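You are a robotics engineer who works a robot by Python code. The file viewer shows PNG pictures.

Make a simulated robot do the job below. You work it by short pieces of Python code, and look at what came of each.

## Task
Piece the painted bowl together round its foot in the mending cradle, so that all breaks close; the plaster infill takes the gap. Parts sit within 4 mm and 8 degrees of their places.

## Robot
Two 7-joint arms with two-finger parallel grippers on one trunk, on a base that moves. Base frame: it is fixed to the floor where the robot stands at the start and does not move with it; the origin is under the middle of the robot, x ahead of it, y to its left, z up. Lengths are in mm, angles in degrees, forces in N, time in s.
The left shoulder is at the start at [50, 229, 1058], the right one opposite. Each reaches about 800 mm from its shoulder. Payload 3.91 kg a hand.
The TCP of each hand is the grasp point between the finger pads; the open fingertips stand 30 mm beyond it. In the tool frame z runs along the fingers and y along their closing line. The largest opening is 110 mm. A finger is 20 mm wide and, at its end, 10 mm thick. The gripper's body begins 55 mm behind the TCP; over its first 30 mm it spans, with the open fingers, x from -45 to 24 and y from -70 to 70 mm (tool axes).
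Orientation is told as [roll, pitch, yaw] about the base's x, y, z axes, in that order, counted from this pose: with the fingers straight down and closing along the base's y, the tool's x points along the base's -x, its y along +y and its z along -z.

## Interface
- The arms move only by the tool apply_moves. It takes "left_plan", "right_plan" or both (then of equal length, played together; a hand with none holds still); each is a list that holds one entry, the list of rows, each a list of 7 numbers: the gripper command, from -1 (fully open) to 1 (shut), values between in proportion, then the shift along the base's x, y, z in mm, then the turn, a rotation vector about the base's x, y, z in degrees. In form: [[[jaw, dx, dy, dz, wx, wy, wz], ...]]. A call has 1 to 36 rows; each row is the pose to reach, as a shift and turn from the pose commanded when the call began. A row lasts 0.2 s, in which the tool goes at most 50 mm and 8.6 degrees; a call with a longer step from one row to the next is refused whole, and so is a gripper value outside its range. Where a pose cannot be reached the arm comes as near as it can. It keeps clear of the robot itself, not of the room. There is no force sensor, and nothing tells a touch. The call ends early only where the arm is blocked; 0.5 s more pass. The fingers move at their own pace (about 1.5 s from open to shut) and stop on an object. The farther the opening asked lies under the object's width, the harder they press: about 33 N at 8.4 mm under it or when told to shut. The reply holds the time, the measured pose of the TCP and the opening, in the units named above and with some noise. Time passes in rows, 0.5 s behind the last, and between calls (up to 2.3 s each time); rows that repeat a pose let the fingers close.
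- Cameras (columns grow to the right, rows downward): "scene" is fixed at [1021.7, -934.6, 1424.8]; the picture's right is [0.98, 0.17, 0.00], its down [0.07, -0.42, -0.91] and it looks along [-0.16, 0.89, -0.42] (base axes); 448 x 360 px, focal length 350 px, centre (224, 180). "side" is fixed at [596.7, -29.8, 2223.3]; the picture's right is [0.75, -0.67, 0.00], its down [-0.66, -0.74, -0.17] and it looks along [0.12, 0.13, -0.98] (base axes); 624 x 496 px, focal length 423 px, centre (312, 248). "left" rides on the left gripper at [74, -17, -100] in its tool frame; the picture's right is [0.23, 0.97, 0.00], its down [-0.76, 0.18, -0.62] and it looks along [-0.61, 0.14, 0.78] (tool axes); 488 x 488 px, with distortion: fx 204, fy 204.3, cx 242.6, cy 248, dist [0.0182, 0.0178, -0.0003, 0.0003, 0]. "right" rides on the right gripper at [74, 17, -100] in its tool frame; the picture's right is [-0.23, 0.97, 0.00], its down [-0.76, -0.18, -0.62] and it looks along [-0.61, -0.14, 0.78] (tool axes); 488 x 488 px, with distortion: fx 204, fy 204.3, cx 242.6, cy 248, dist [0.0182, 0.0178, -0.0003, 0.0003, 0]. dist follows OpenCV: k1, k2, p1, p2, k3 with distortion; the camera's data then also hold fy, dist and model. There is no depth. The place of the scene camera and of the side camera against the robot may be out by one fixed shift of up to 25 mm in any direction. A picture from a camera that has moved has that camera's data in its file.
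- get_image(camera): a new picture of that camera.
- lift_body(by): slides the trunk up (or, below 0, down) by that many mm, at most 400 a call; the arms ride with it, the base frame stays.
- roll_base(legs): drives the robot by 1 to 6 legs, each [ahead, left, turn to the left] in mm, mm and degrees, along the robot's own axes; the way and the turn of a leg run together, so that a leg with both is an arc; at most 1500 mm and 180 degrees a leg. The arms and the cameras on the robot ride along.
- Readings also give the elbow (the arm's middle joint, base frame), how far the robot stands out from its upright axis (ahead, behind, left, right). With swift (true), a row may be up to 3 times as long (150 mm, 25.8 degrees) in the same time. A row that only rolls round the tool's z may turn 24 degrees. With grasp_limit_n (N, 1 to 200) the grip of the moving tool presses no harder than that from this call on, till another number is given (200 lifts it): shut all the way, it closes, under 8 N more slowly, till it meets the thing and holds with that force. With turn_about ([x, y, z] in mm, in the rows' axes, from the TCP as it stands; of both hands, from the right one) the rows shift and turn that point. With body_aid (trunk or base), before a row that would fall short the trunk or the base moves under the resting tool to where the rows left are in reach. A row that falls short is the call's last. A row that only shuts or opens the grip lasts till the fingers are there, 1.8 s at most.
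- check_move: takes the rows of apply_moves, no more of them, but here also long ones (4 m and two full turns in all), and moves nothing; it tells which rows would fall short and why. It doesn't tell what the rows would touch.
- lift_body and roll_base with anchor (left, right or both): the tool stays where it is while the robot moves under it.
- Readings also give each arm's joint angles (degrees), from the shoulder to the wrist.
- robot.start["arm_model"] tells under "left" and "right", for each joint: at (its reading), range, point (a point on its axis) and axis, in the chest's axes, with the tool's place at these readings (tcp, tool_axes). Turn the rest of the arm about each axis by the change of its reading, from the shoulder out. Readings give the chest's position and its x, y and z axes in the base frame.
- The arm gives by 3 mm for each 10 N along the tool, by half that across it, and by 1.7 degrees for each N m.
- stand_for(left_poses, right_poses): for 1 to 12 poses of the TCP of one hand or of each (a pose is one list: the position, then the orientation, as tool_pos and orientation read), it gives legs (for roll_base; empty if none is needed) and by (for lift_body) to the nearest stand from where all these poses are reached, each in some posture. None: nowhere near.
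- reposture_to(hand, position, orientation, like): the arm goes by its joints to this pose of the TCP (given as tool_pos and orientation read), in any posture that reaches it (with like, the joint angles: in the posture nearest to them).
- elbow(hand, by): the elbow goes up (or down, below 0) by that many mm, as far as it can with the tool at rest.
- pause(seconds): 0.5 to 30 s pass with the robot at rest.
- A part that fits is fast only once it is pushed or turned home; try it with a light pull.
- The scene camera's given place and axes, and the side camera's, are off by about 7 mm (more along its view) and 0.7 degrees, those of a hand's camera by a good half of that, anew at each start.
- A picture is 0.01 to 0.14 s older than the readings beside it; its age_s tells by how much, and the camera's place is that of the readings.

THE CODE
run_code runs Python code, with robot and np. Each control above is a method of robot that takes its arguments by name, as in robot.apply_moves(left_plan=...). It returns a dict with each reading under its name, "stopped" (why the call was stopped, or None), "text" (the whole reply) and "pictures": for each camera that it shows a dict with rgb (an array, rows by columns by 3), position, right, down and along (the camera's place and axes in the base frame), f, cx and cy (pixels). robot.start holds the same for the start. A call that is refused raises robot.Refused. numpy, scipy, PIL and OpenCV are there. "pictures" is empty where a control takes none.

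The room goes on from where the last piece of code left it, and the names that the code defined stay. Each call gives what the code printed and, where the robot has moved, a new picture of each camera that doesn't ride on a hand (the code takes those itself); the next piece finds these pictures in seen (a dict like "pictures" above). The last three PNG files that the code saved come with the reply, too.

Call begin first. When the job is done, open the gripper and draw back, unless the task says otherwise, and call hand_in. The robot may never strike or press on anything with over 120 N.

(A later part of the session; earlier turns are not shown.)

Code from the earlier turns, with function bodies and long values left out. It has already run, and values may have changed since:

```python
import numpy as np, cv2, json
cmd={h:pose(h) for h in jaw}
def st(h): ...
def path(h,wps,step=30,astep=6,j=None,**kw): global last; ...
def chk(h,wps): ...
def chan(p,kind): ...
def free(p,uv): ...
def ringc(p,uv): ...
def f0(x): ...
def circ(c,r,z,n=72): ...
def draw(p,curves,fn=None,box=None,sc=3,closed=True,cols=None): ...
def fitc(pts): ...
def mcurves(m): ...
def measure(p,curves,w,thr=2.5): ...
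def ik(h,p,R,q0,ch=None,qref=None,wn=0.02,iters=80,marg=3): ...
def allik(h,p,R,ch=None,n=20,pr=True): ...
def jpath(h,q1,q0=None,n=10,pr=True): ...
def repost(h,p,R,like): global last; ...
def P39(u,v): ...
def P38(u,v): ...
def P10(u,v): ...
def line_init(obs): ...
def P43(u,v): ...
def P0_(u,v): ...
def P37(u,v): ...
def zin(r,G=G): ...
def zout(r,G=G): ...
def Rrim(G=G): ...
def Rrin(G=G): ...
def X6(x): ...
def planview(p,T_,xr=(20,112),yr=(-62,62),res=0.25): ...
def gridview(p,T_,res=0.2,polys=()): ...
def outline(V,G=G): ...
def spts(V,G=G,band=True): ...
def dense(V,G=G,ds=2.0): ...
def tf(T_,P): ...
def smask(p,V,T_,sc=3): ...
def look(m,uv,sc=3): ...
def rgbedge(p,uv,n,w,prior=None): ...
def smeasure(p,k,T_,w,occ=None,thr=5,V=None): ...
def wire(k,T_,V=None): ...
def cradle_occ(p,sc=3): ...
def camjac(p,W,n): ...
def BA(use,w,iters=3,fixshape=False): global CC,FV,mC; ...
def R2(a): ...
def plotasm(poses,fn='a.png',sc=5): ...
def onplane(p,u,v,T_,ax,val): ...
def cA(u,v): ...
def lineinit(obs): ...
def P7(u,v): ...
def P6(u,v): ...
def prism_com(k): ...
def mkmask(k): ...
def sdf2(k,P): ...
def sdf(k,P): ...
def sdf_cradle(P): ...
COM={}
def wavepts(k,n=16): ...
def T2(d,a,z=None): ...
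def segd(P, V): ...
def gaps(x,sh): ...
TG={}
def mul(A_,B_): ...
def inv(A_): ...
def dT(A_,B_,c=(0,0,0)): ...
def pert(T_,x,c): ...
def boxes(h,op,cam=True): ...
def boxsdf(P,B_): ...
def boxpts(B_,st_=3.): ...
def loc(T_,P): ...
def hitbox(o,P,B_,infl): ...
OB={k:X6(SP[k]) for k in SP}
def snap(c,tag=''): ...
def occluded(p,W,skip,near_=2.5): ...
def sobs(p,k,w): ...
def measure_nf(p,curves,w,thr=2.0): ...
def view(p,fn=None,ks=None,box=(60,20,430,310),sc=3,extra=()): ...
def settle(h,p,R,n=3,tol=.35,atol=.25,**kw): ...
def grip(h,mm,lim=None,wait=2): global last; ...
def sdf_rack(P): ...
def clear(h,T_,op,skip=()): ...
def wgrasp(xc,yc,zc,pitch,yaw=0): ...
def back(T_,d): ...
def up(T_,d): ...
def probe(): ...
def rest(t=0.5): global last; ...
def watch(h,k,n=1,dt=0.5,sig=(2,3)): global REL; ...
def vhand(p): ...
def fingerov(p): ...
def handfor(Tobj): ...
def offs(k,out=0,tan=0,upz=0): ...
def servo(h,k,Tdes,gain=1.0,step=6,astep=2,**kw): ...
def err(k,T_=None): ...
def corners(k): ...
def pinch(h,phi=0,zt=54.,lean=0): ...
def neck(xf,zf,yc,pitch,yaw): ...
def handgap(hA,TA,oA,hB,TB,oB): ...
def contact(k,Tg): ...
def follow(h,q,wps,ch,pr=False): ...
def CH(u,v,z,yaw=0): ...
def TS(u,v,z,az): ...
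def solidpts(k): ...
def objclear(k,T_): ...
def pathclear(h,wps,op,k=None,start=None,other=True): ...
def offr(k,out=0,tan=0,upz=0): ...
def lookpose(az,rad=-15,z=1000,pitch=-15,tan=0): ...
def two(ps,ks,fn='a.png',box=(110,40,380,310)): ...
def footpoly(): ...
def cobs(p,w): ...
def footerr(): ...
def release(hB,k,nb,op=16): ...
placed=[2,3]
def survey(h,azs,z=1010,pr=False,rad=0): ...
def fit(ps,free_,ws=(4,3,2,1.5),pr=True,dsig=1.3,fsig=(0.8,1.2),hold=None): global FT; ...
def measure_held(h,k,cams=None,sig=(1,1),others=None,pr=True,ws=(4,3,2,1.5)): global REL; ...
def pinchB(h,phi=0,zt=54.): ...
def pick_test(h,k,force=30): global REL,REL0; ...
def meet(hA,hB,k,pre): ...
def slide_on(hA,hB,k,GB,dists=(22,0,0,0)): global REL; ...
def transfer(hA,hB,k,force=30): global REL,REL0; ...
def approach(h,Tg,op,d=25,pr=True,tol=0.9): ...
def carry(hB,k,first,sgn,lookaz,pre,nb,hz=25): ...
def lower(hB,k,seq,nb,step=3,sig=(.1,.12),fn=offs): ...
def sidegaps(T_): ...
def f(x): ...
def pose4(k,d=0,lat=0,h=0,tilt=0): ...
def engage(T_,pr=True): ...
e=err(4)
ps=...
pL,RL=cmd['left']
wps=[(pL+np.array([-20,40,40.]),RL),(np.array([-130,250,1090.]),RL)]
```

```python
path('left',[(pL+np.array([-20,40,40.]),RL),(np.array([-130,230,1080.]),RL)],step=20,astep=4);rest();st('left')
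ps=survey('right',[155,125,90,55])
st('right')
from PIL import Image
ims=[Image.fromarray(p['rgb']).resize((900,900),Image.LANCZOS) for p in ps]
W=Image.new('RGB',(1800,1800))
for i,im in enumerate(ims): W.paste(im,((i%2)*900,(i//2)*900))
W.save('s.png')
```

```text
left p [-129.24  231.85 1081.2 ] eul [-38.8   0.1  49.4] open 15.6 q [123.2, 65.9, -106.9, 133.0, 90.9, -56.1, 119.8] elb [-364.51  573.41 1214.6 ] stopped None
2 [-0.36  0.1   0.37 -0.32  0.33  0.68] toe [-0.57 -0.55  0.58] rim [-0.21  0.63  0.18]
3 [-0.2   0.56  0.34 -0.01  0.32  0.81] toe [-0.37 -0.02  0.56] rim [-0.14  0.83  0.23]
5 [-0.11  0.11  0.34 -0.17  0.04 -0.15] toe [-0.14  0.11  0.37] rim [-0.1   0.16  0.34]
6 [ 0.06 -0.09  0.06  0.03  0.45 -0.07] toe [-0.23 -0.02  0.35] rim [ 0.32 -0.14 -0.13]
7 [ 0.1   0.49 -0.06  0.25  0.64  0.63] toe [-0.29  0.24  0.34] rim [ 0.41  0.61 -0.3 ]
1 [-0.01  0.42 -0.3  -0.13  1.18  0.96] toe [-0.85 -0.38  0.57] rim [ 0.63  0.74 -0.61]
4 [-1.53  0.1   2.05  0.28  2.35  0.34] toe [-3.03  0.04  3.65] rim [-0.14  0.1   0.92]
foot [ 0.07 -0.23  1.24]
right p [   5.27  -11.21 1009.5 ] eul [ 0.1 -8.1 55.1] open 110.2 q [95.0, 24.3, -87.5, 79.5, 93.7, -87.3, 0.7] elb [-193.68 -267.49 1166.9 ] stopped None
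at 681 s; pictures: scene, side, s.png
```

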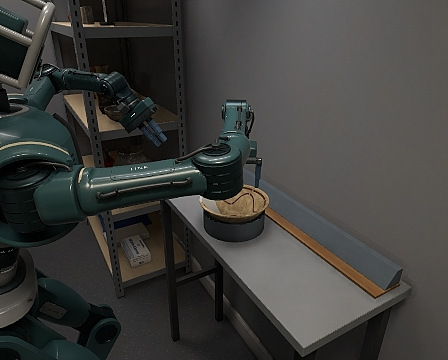

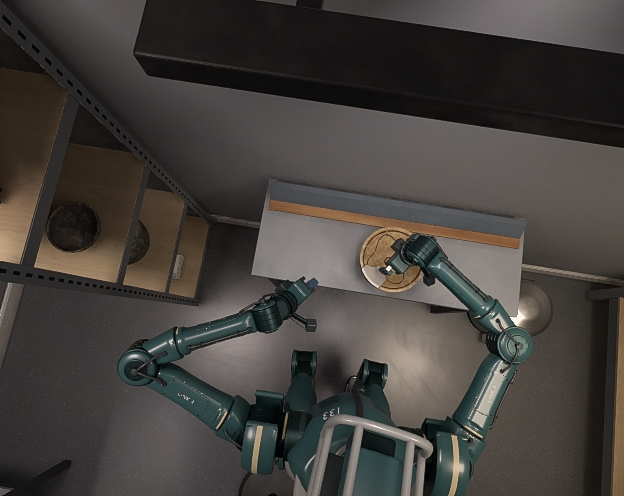

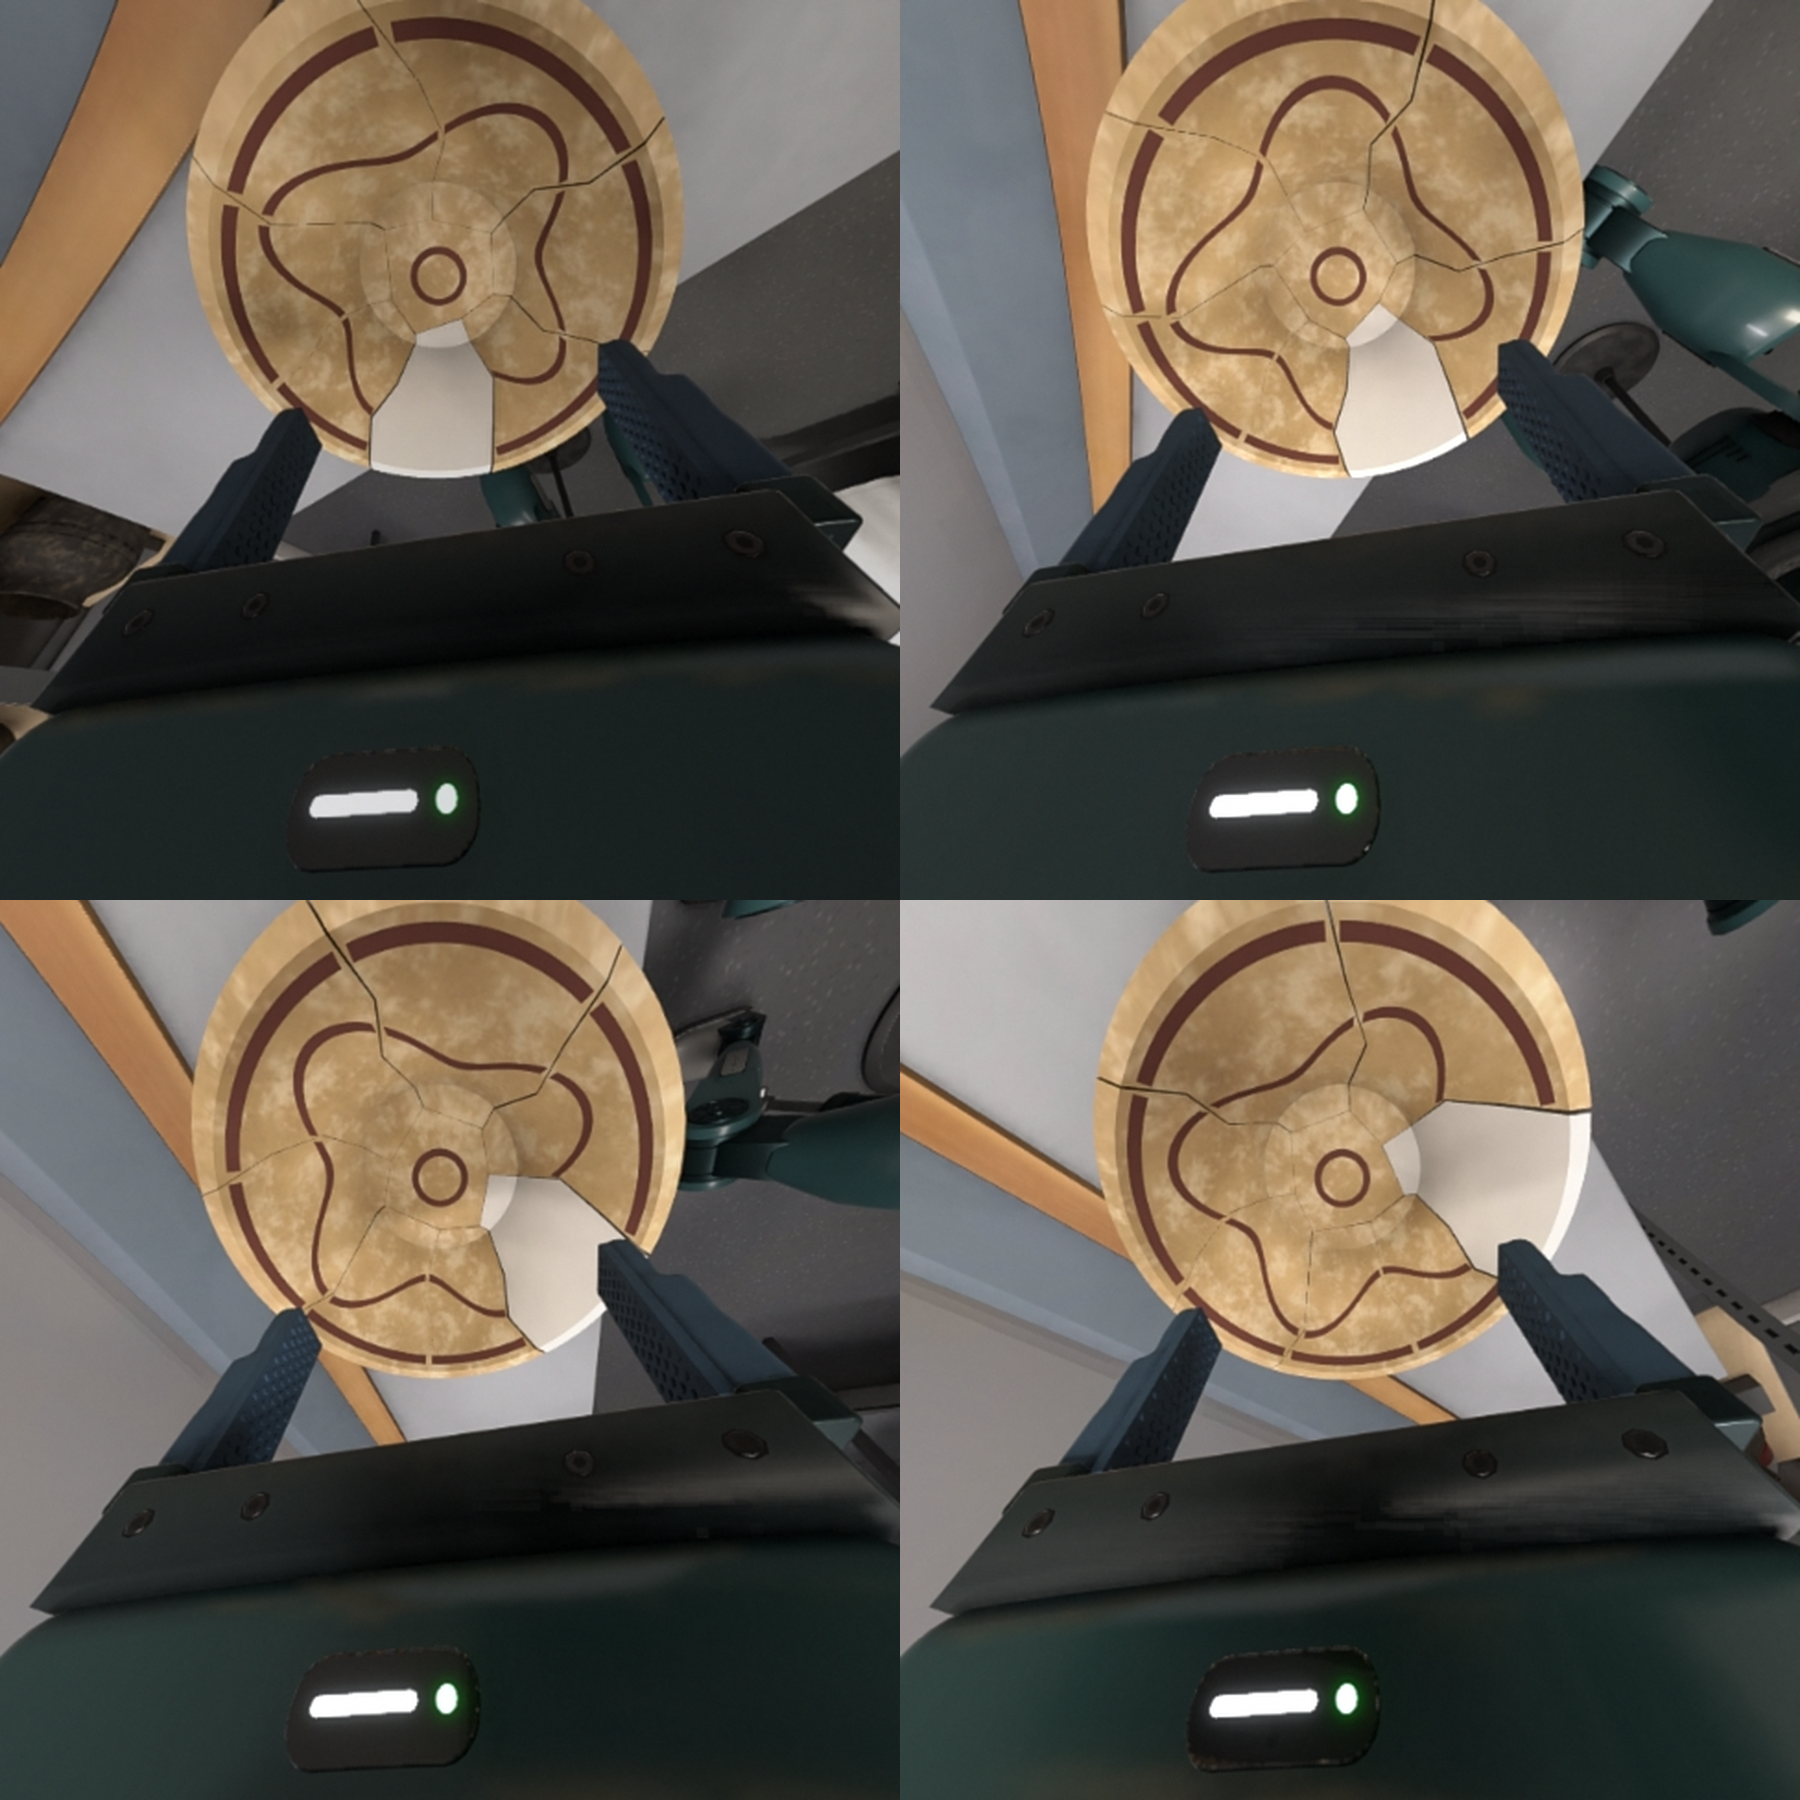

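```python
ims=[Image.fromarray(p['rgb']).crop((195,110,305,220)).resize((880,880),Image.LANCZOS) for p in ps]
W=Image.new('RGB',(1760,1760))
for i,im in enumerate(ims): W.paste(im,((i%2)*880,(i//2)*880))
W.save('s.png')
```

```text
at 681 s; pictures: s.png
```

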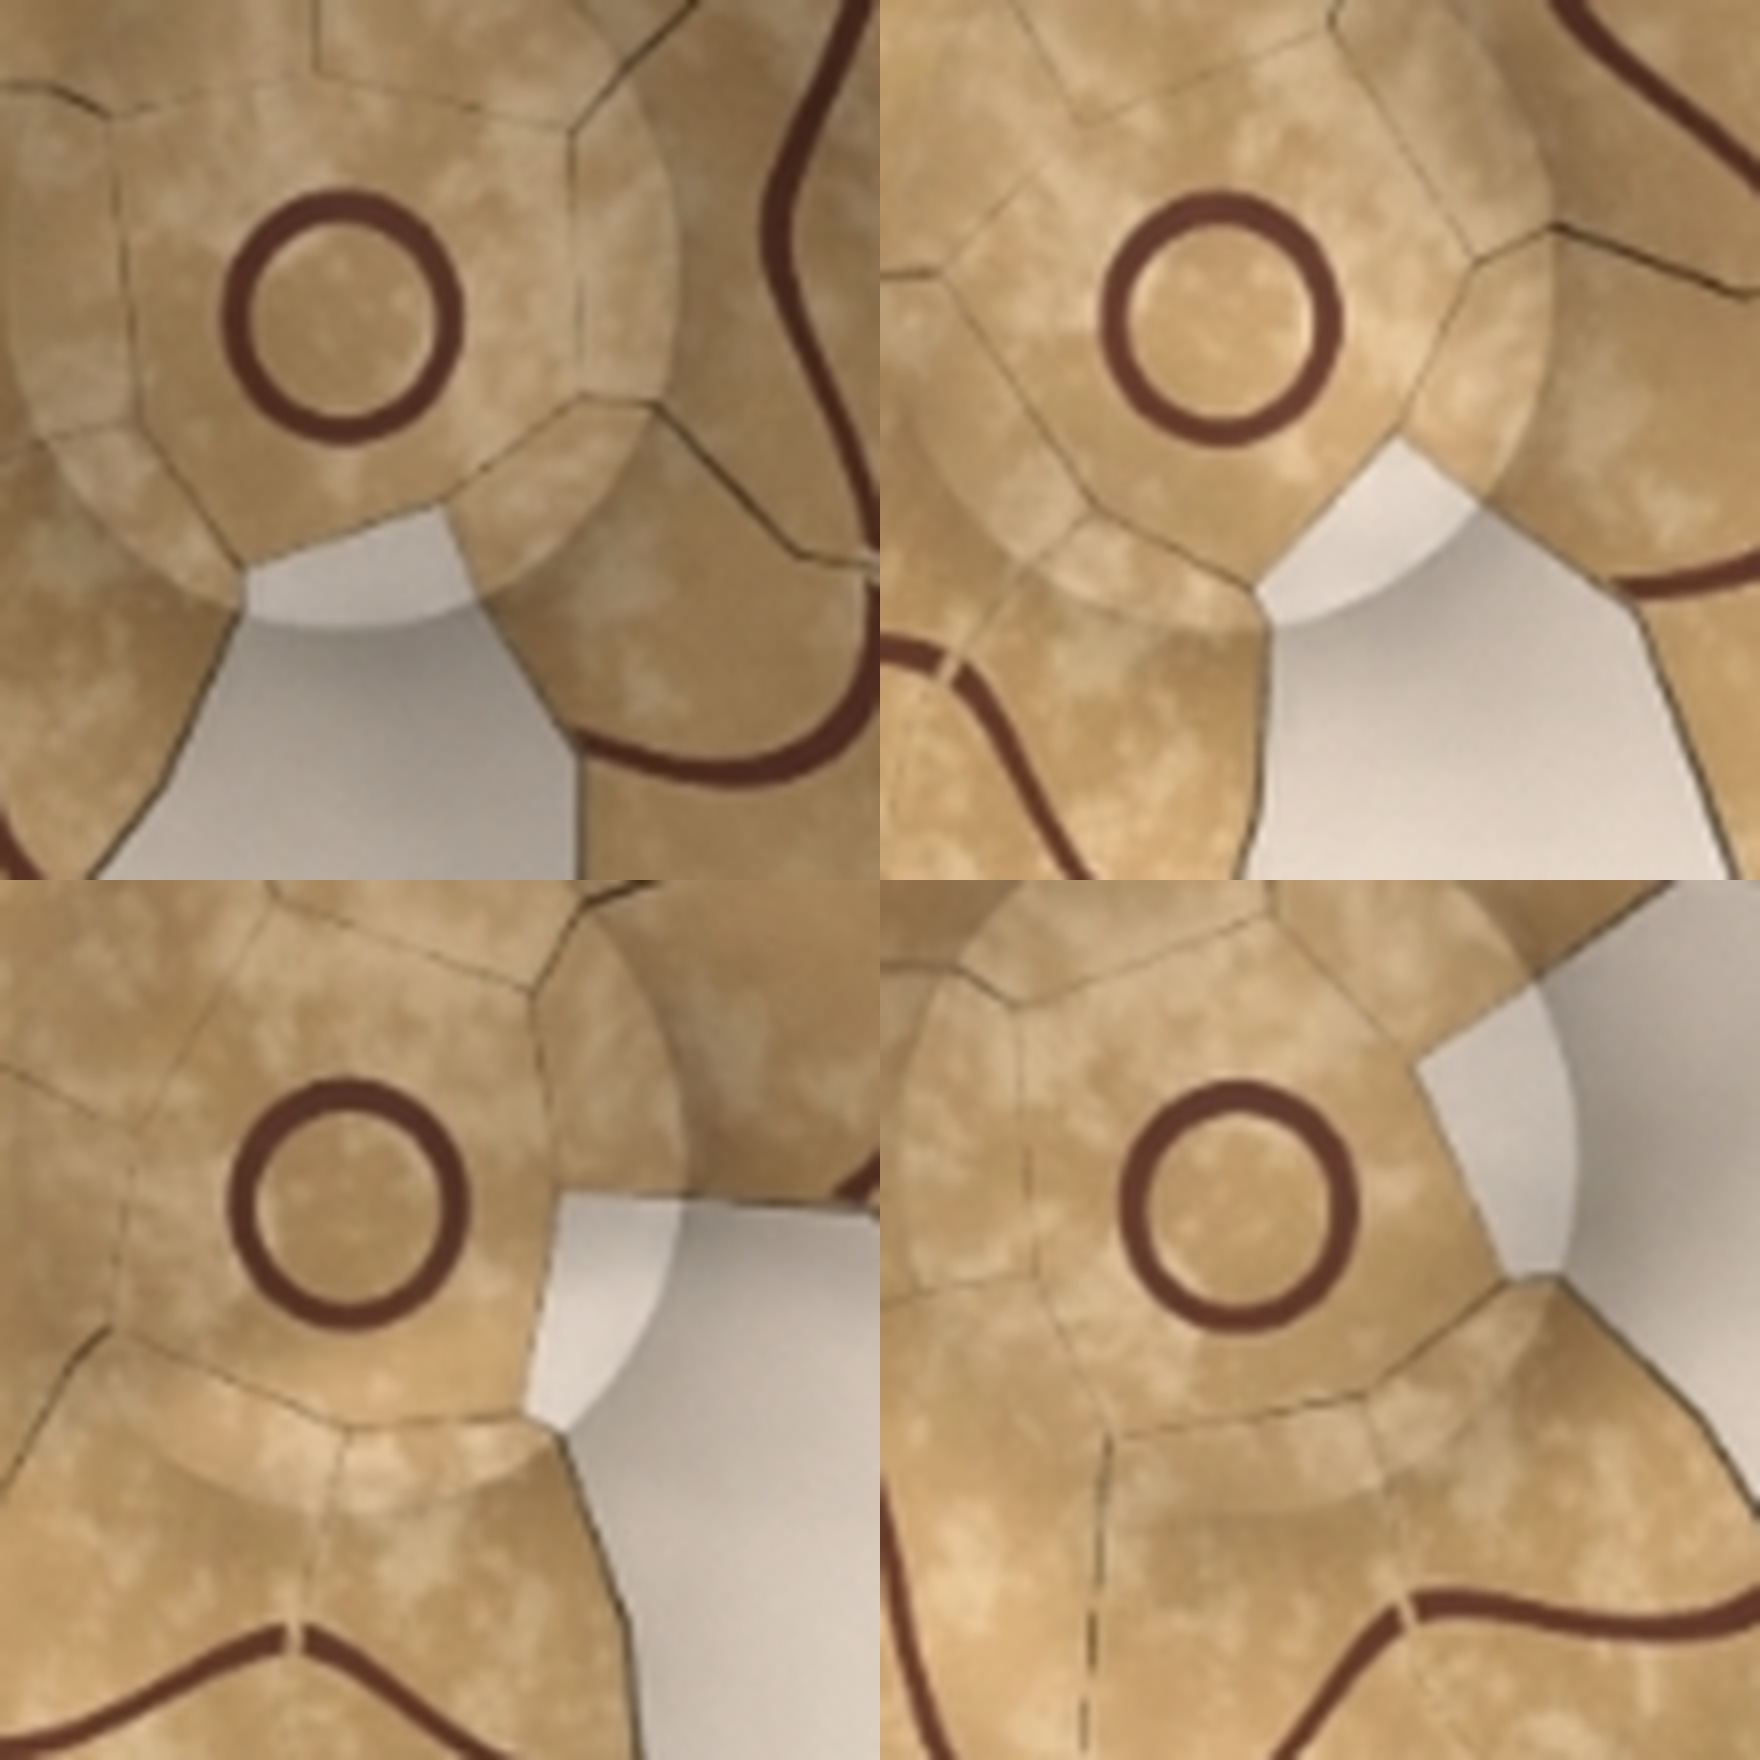

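```python
keep=OB[4];OB[4]=TG[4]
a,b=wire(4,TG[4])
ims=[]
for i in (0,3):
    im=draw(ps[i],[a],None,(150,120,400,290),5,cols=[(0,255,0)])
    ims.append(im if isinstance(im,Image.Image) else Image.fromarray(im))
W=Image.new('RGB',(ims[0].width,ims[0].height*2))
for i,im in enumerate(ims): W.paste(im,(0,i*im.height))
W.save('o.png')
pR,RR=cmd['right']
wps=[(pR+np.array([0,0,80.]),RR),(np.array([-100,-130,1110.]),RR)]
print(chk('right',wps))
```

```text
every row is in reach
at 681 s; pictures: scene, side, o.png
```

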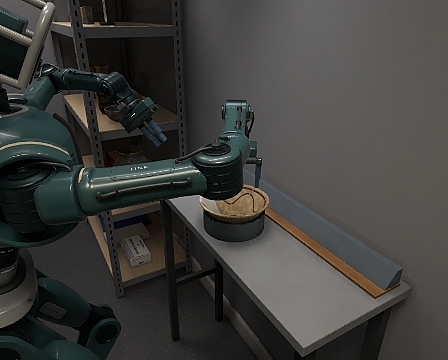

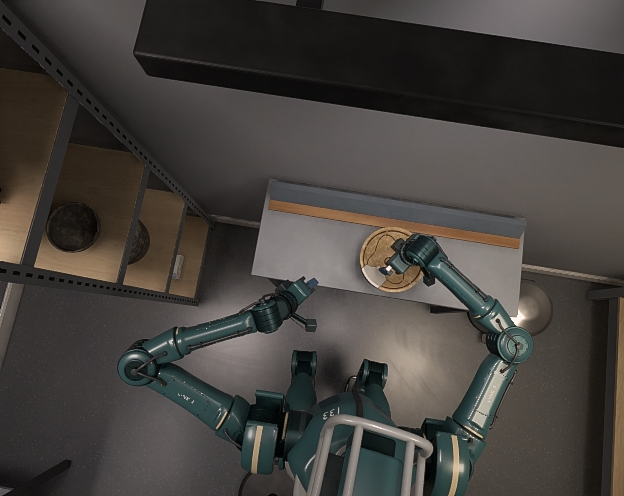

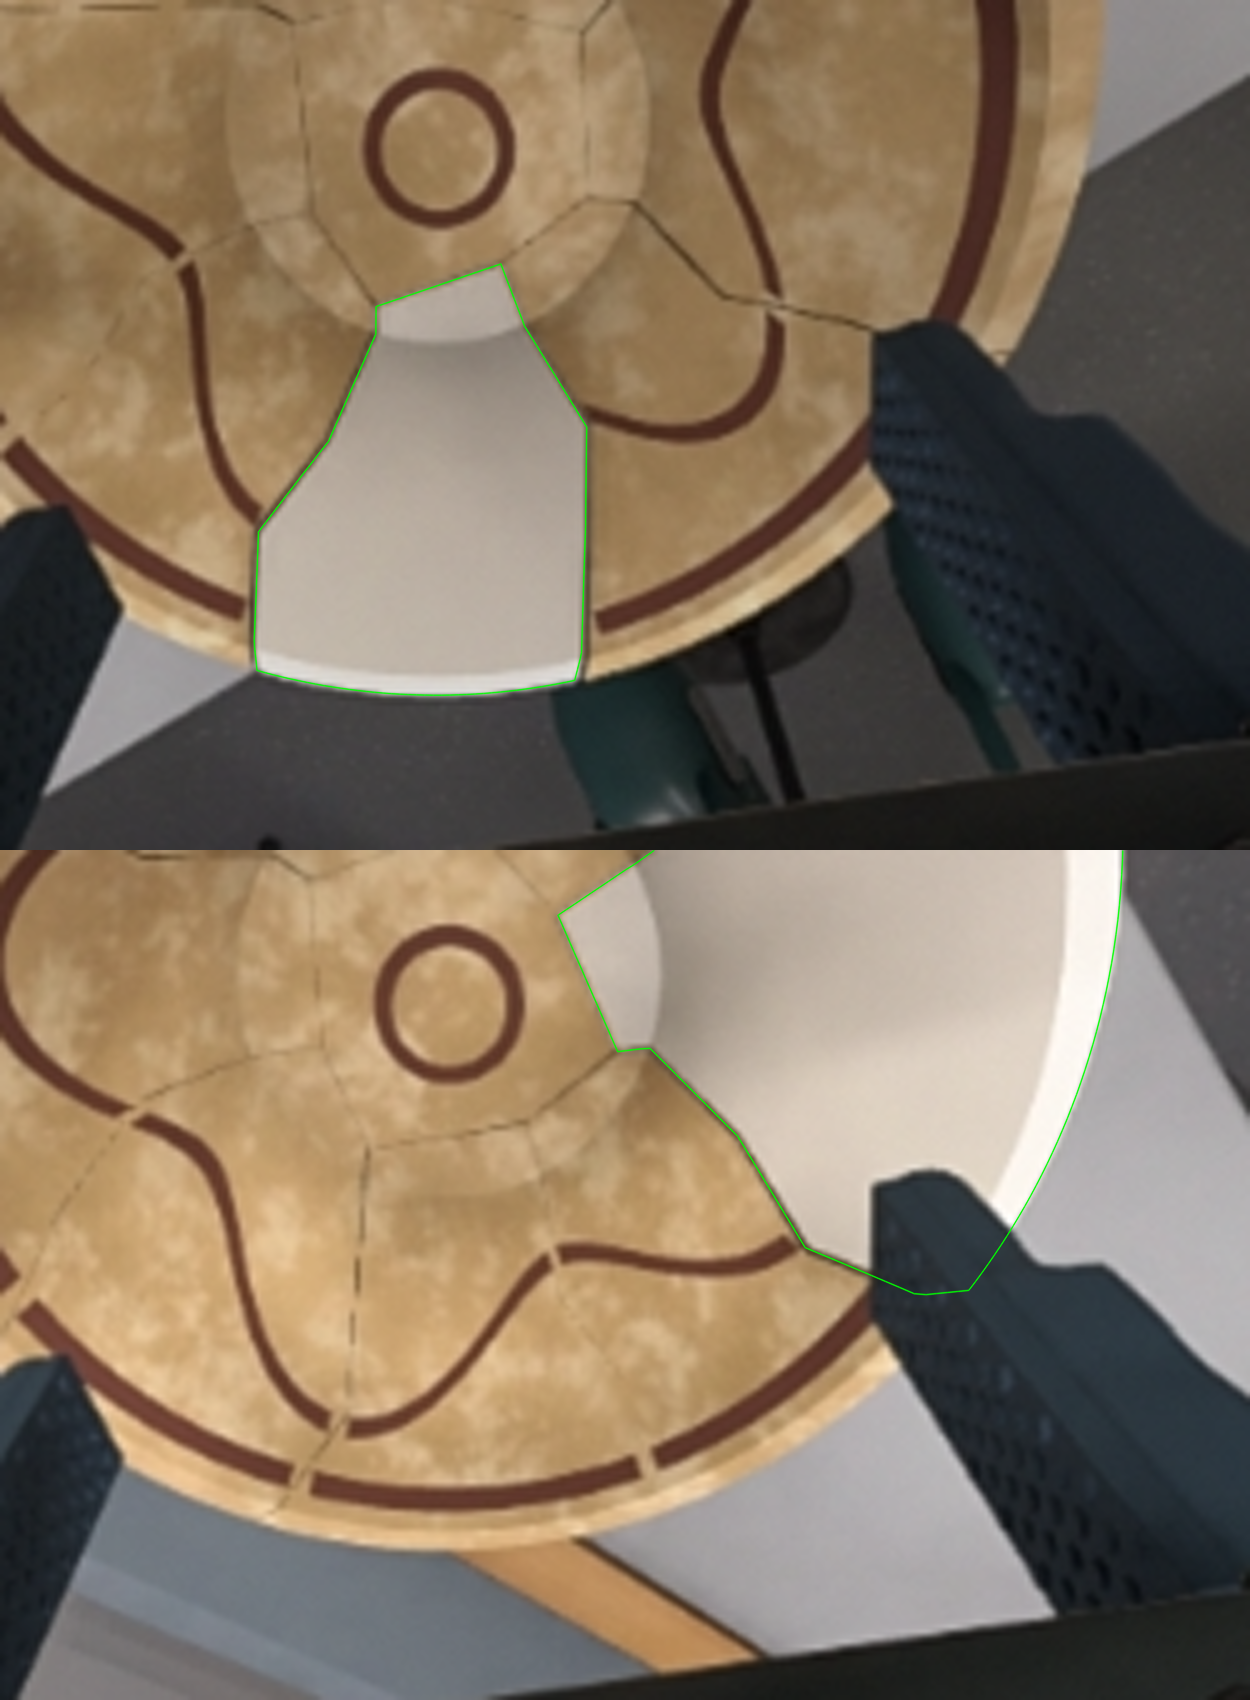

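```python
path('right',wps,step=20,astep=4);rest()
print(grip('left',110))
last=robot.pause(seconds=3)
st('left');st('right')
pr_=robot.get_image(camera='right')['pictures']['right']['rgb'];pl_=robot.get_image(camera='left')['pictures']['left']['rgb']
Image.fromarray(np.hstack([pr_,pl_])).resize((1952,976),Image.LANCZOS).save('f.png')
```

```text
109.8
left p [-129.97  232.07 1080.8 ] eul [-38.8   0.1  49.4] open 109.8 q [124.0, 65.7, -106.8, 132.7, 91.8, -56.4, 119.6] elb [-367.04  570.18 1216.  ] stopped None
right p [-100.   -130.11 1109.5 ] eul [ 0.2 -8.  55.2] open 110.2 q [105.8, 50.2, -80.2, 105.4, 105.8, -100.1, 3.8] elb [-275.1  -384.66 1200.4 ] stopped None
at 689 s; pictures: scene, side, f.png
```

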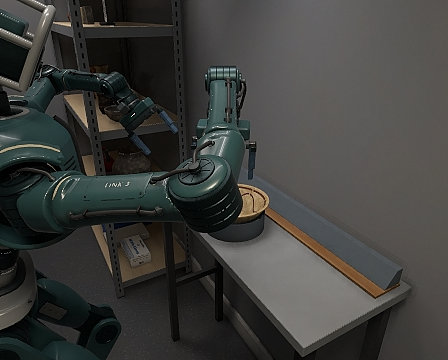

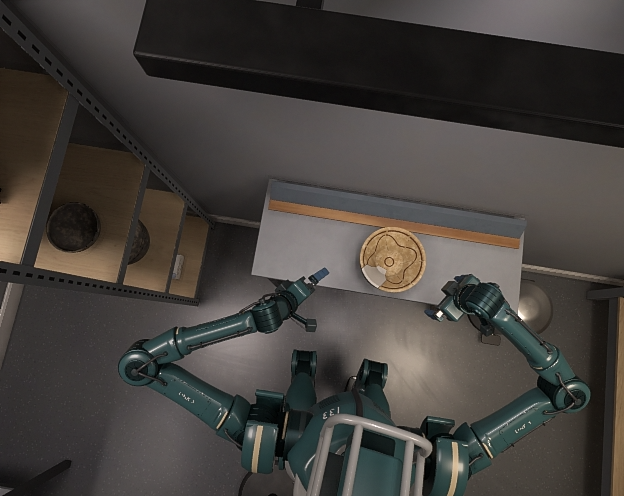

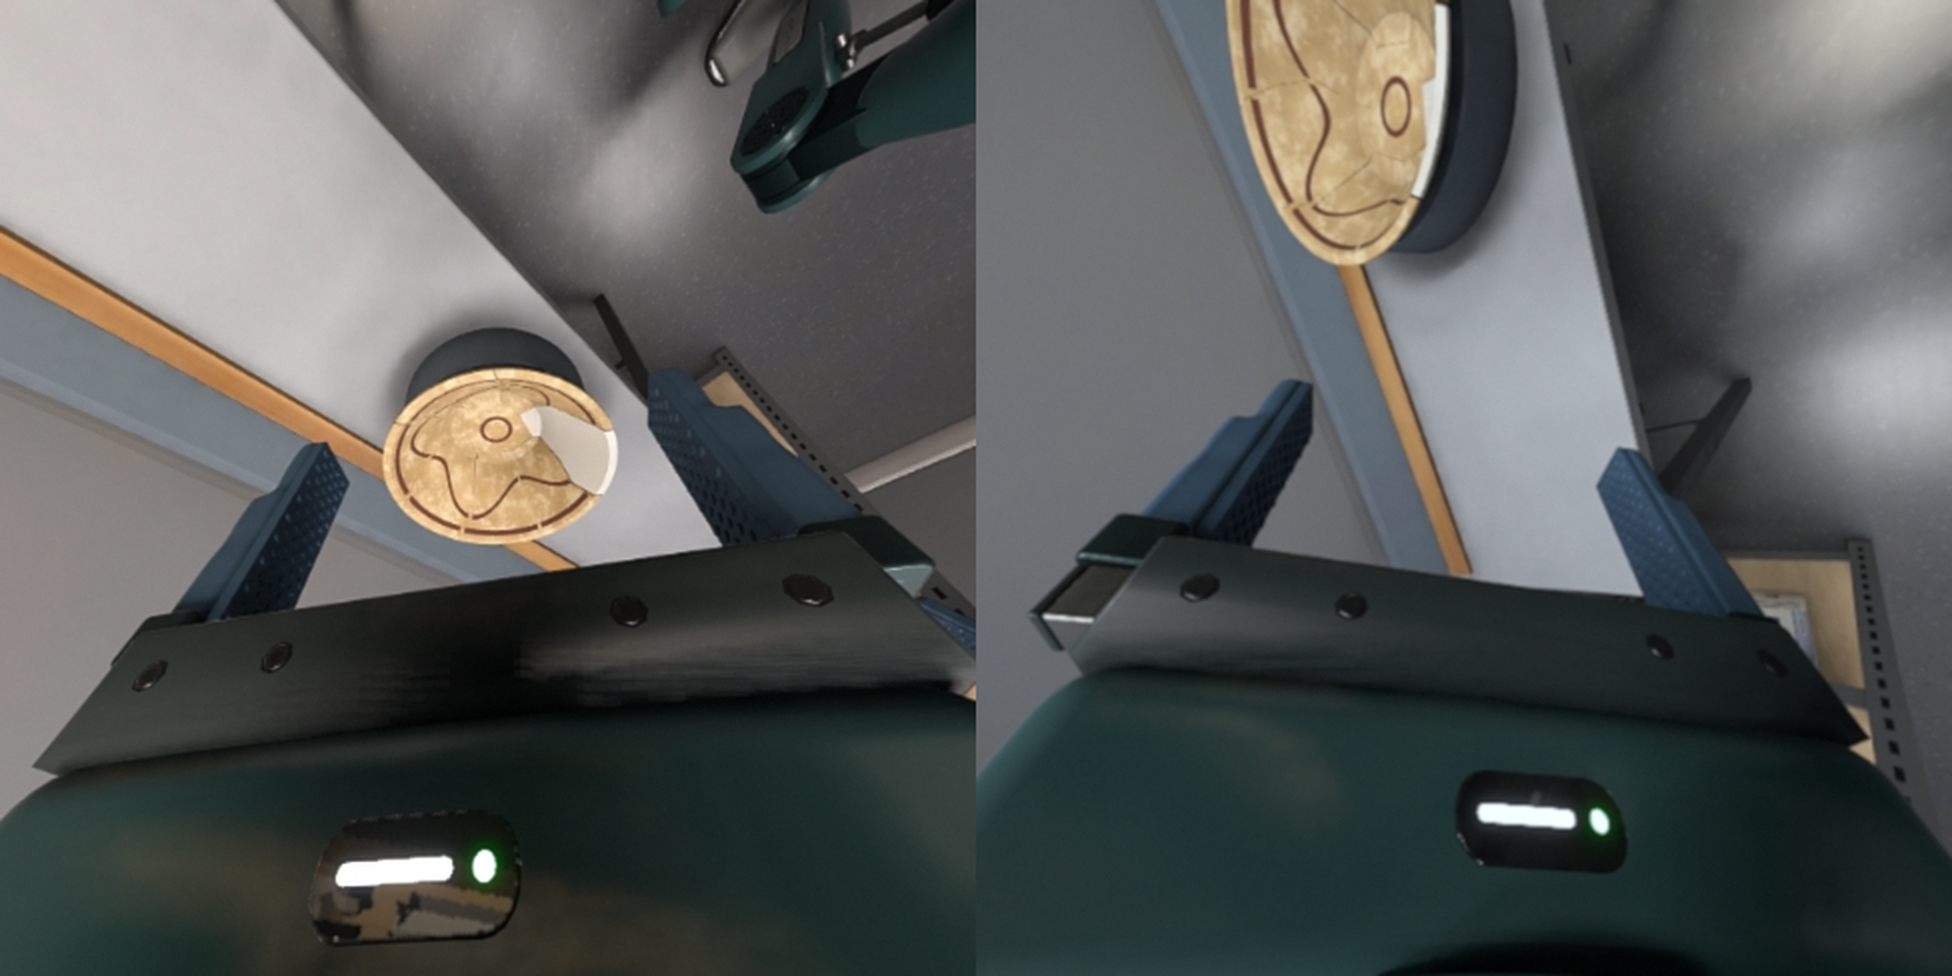

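Request:
hand_in()

```text
Handed in.
```

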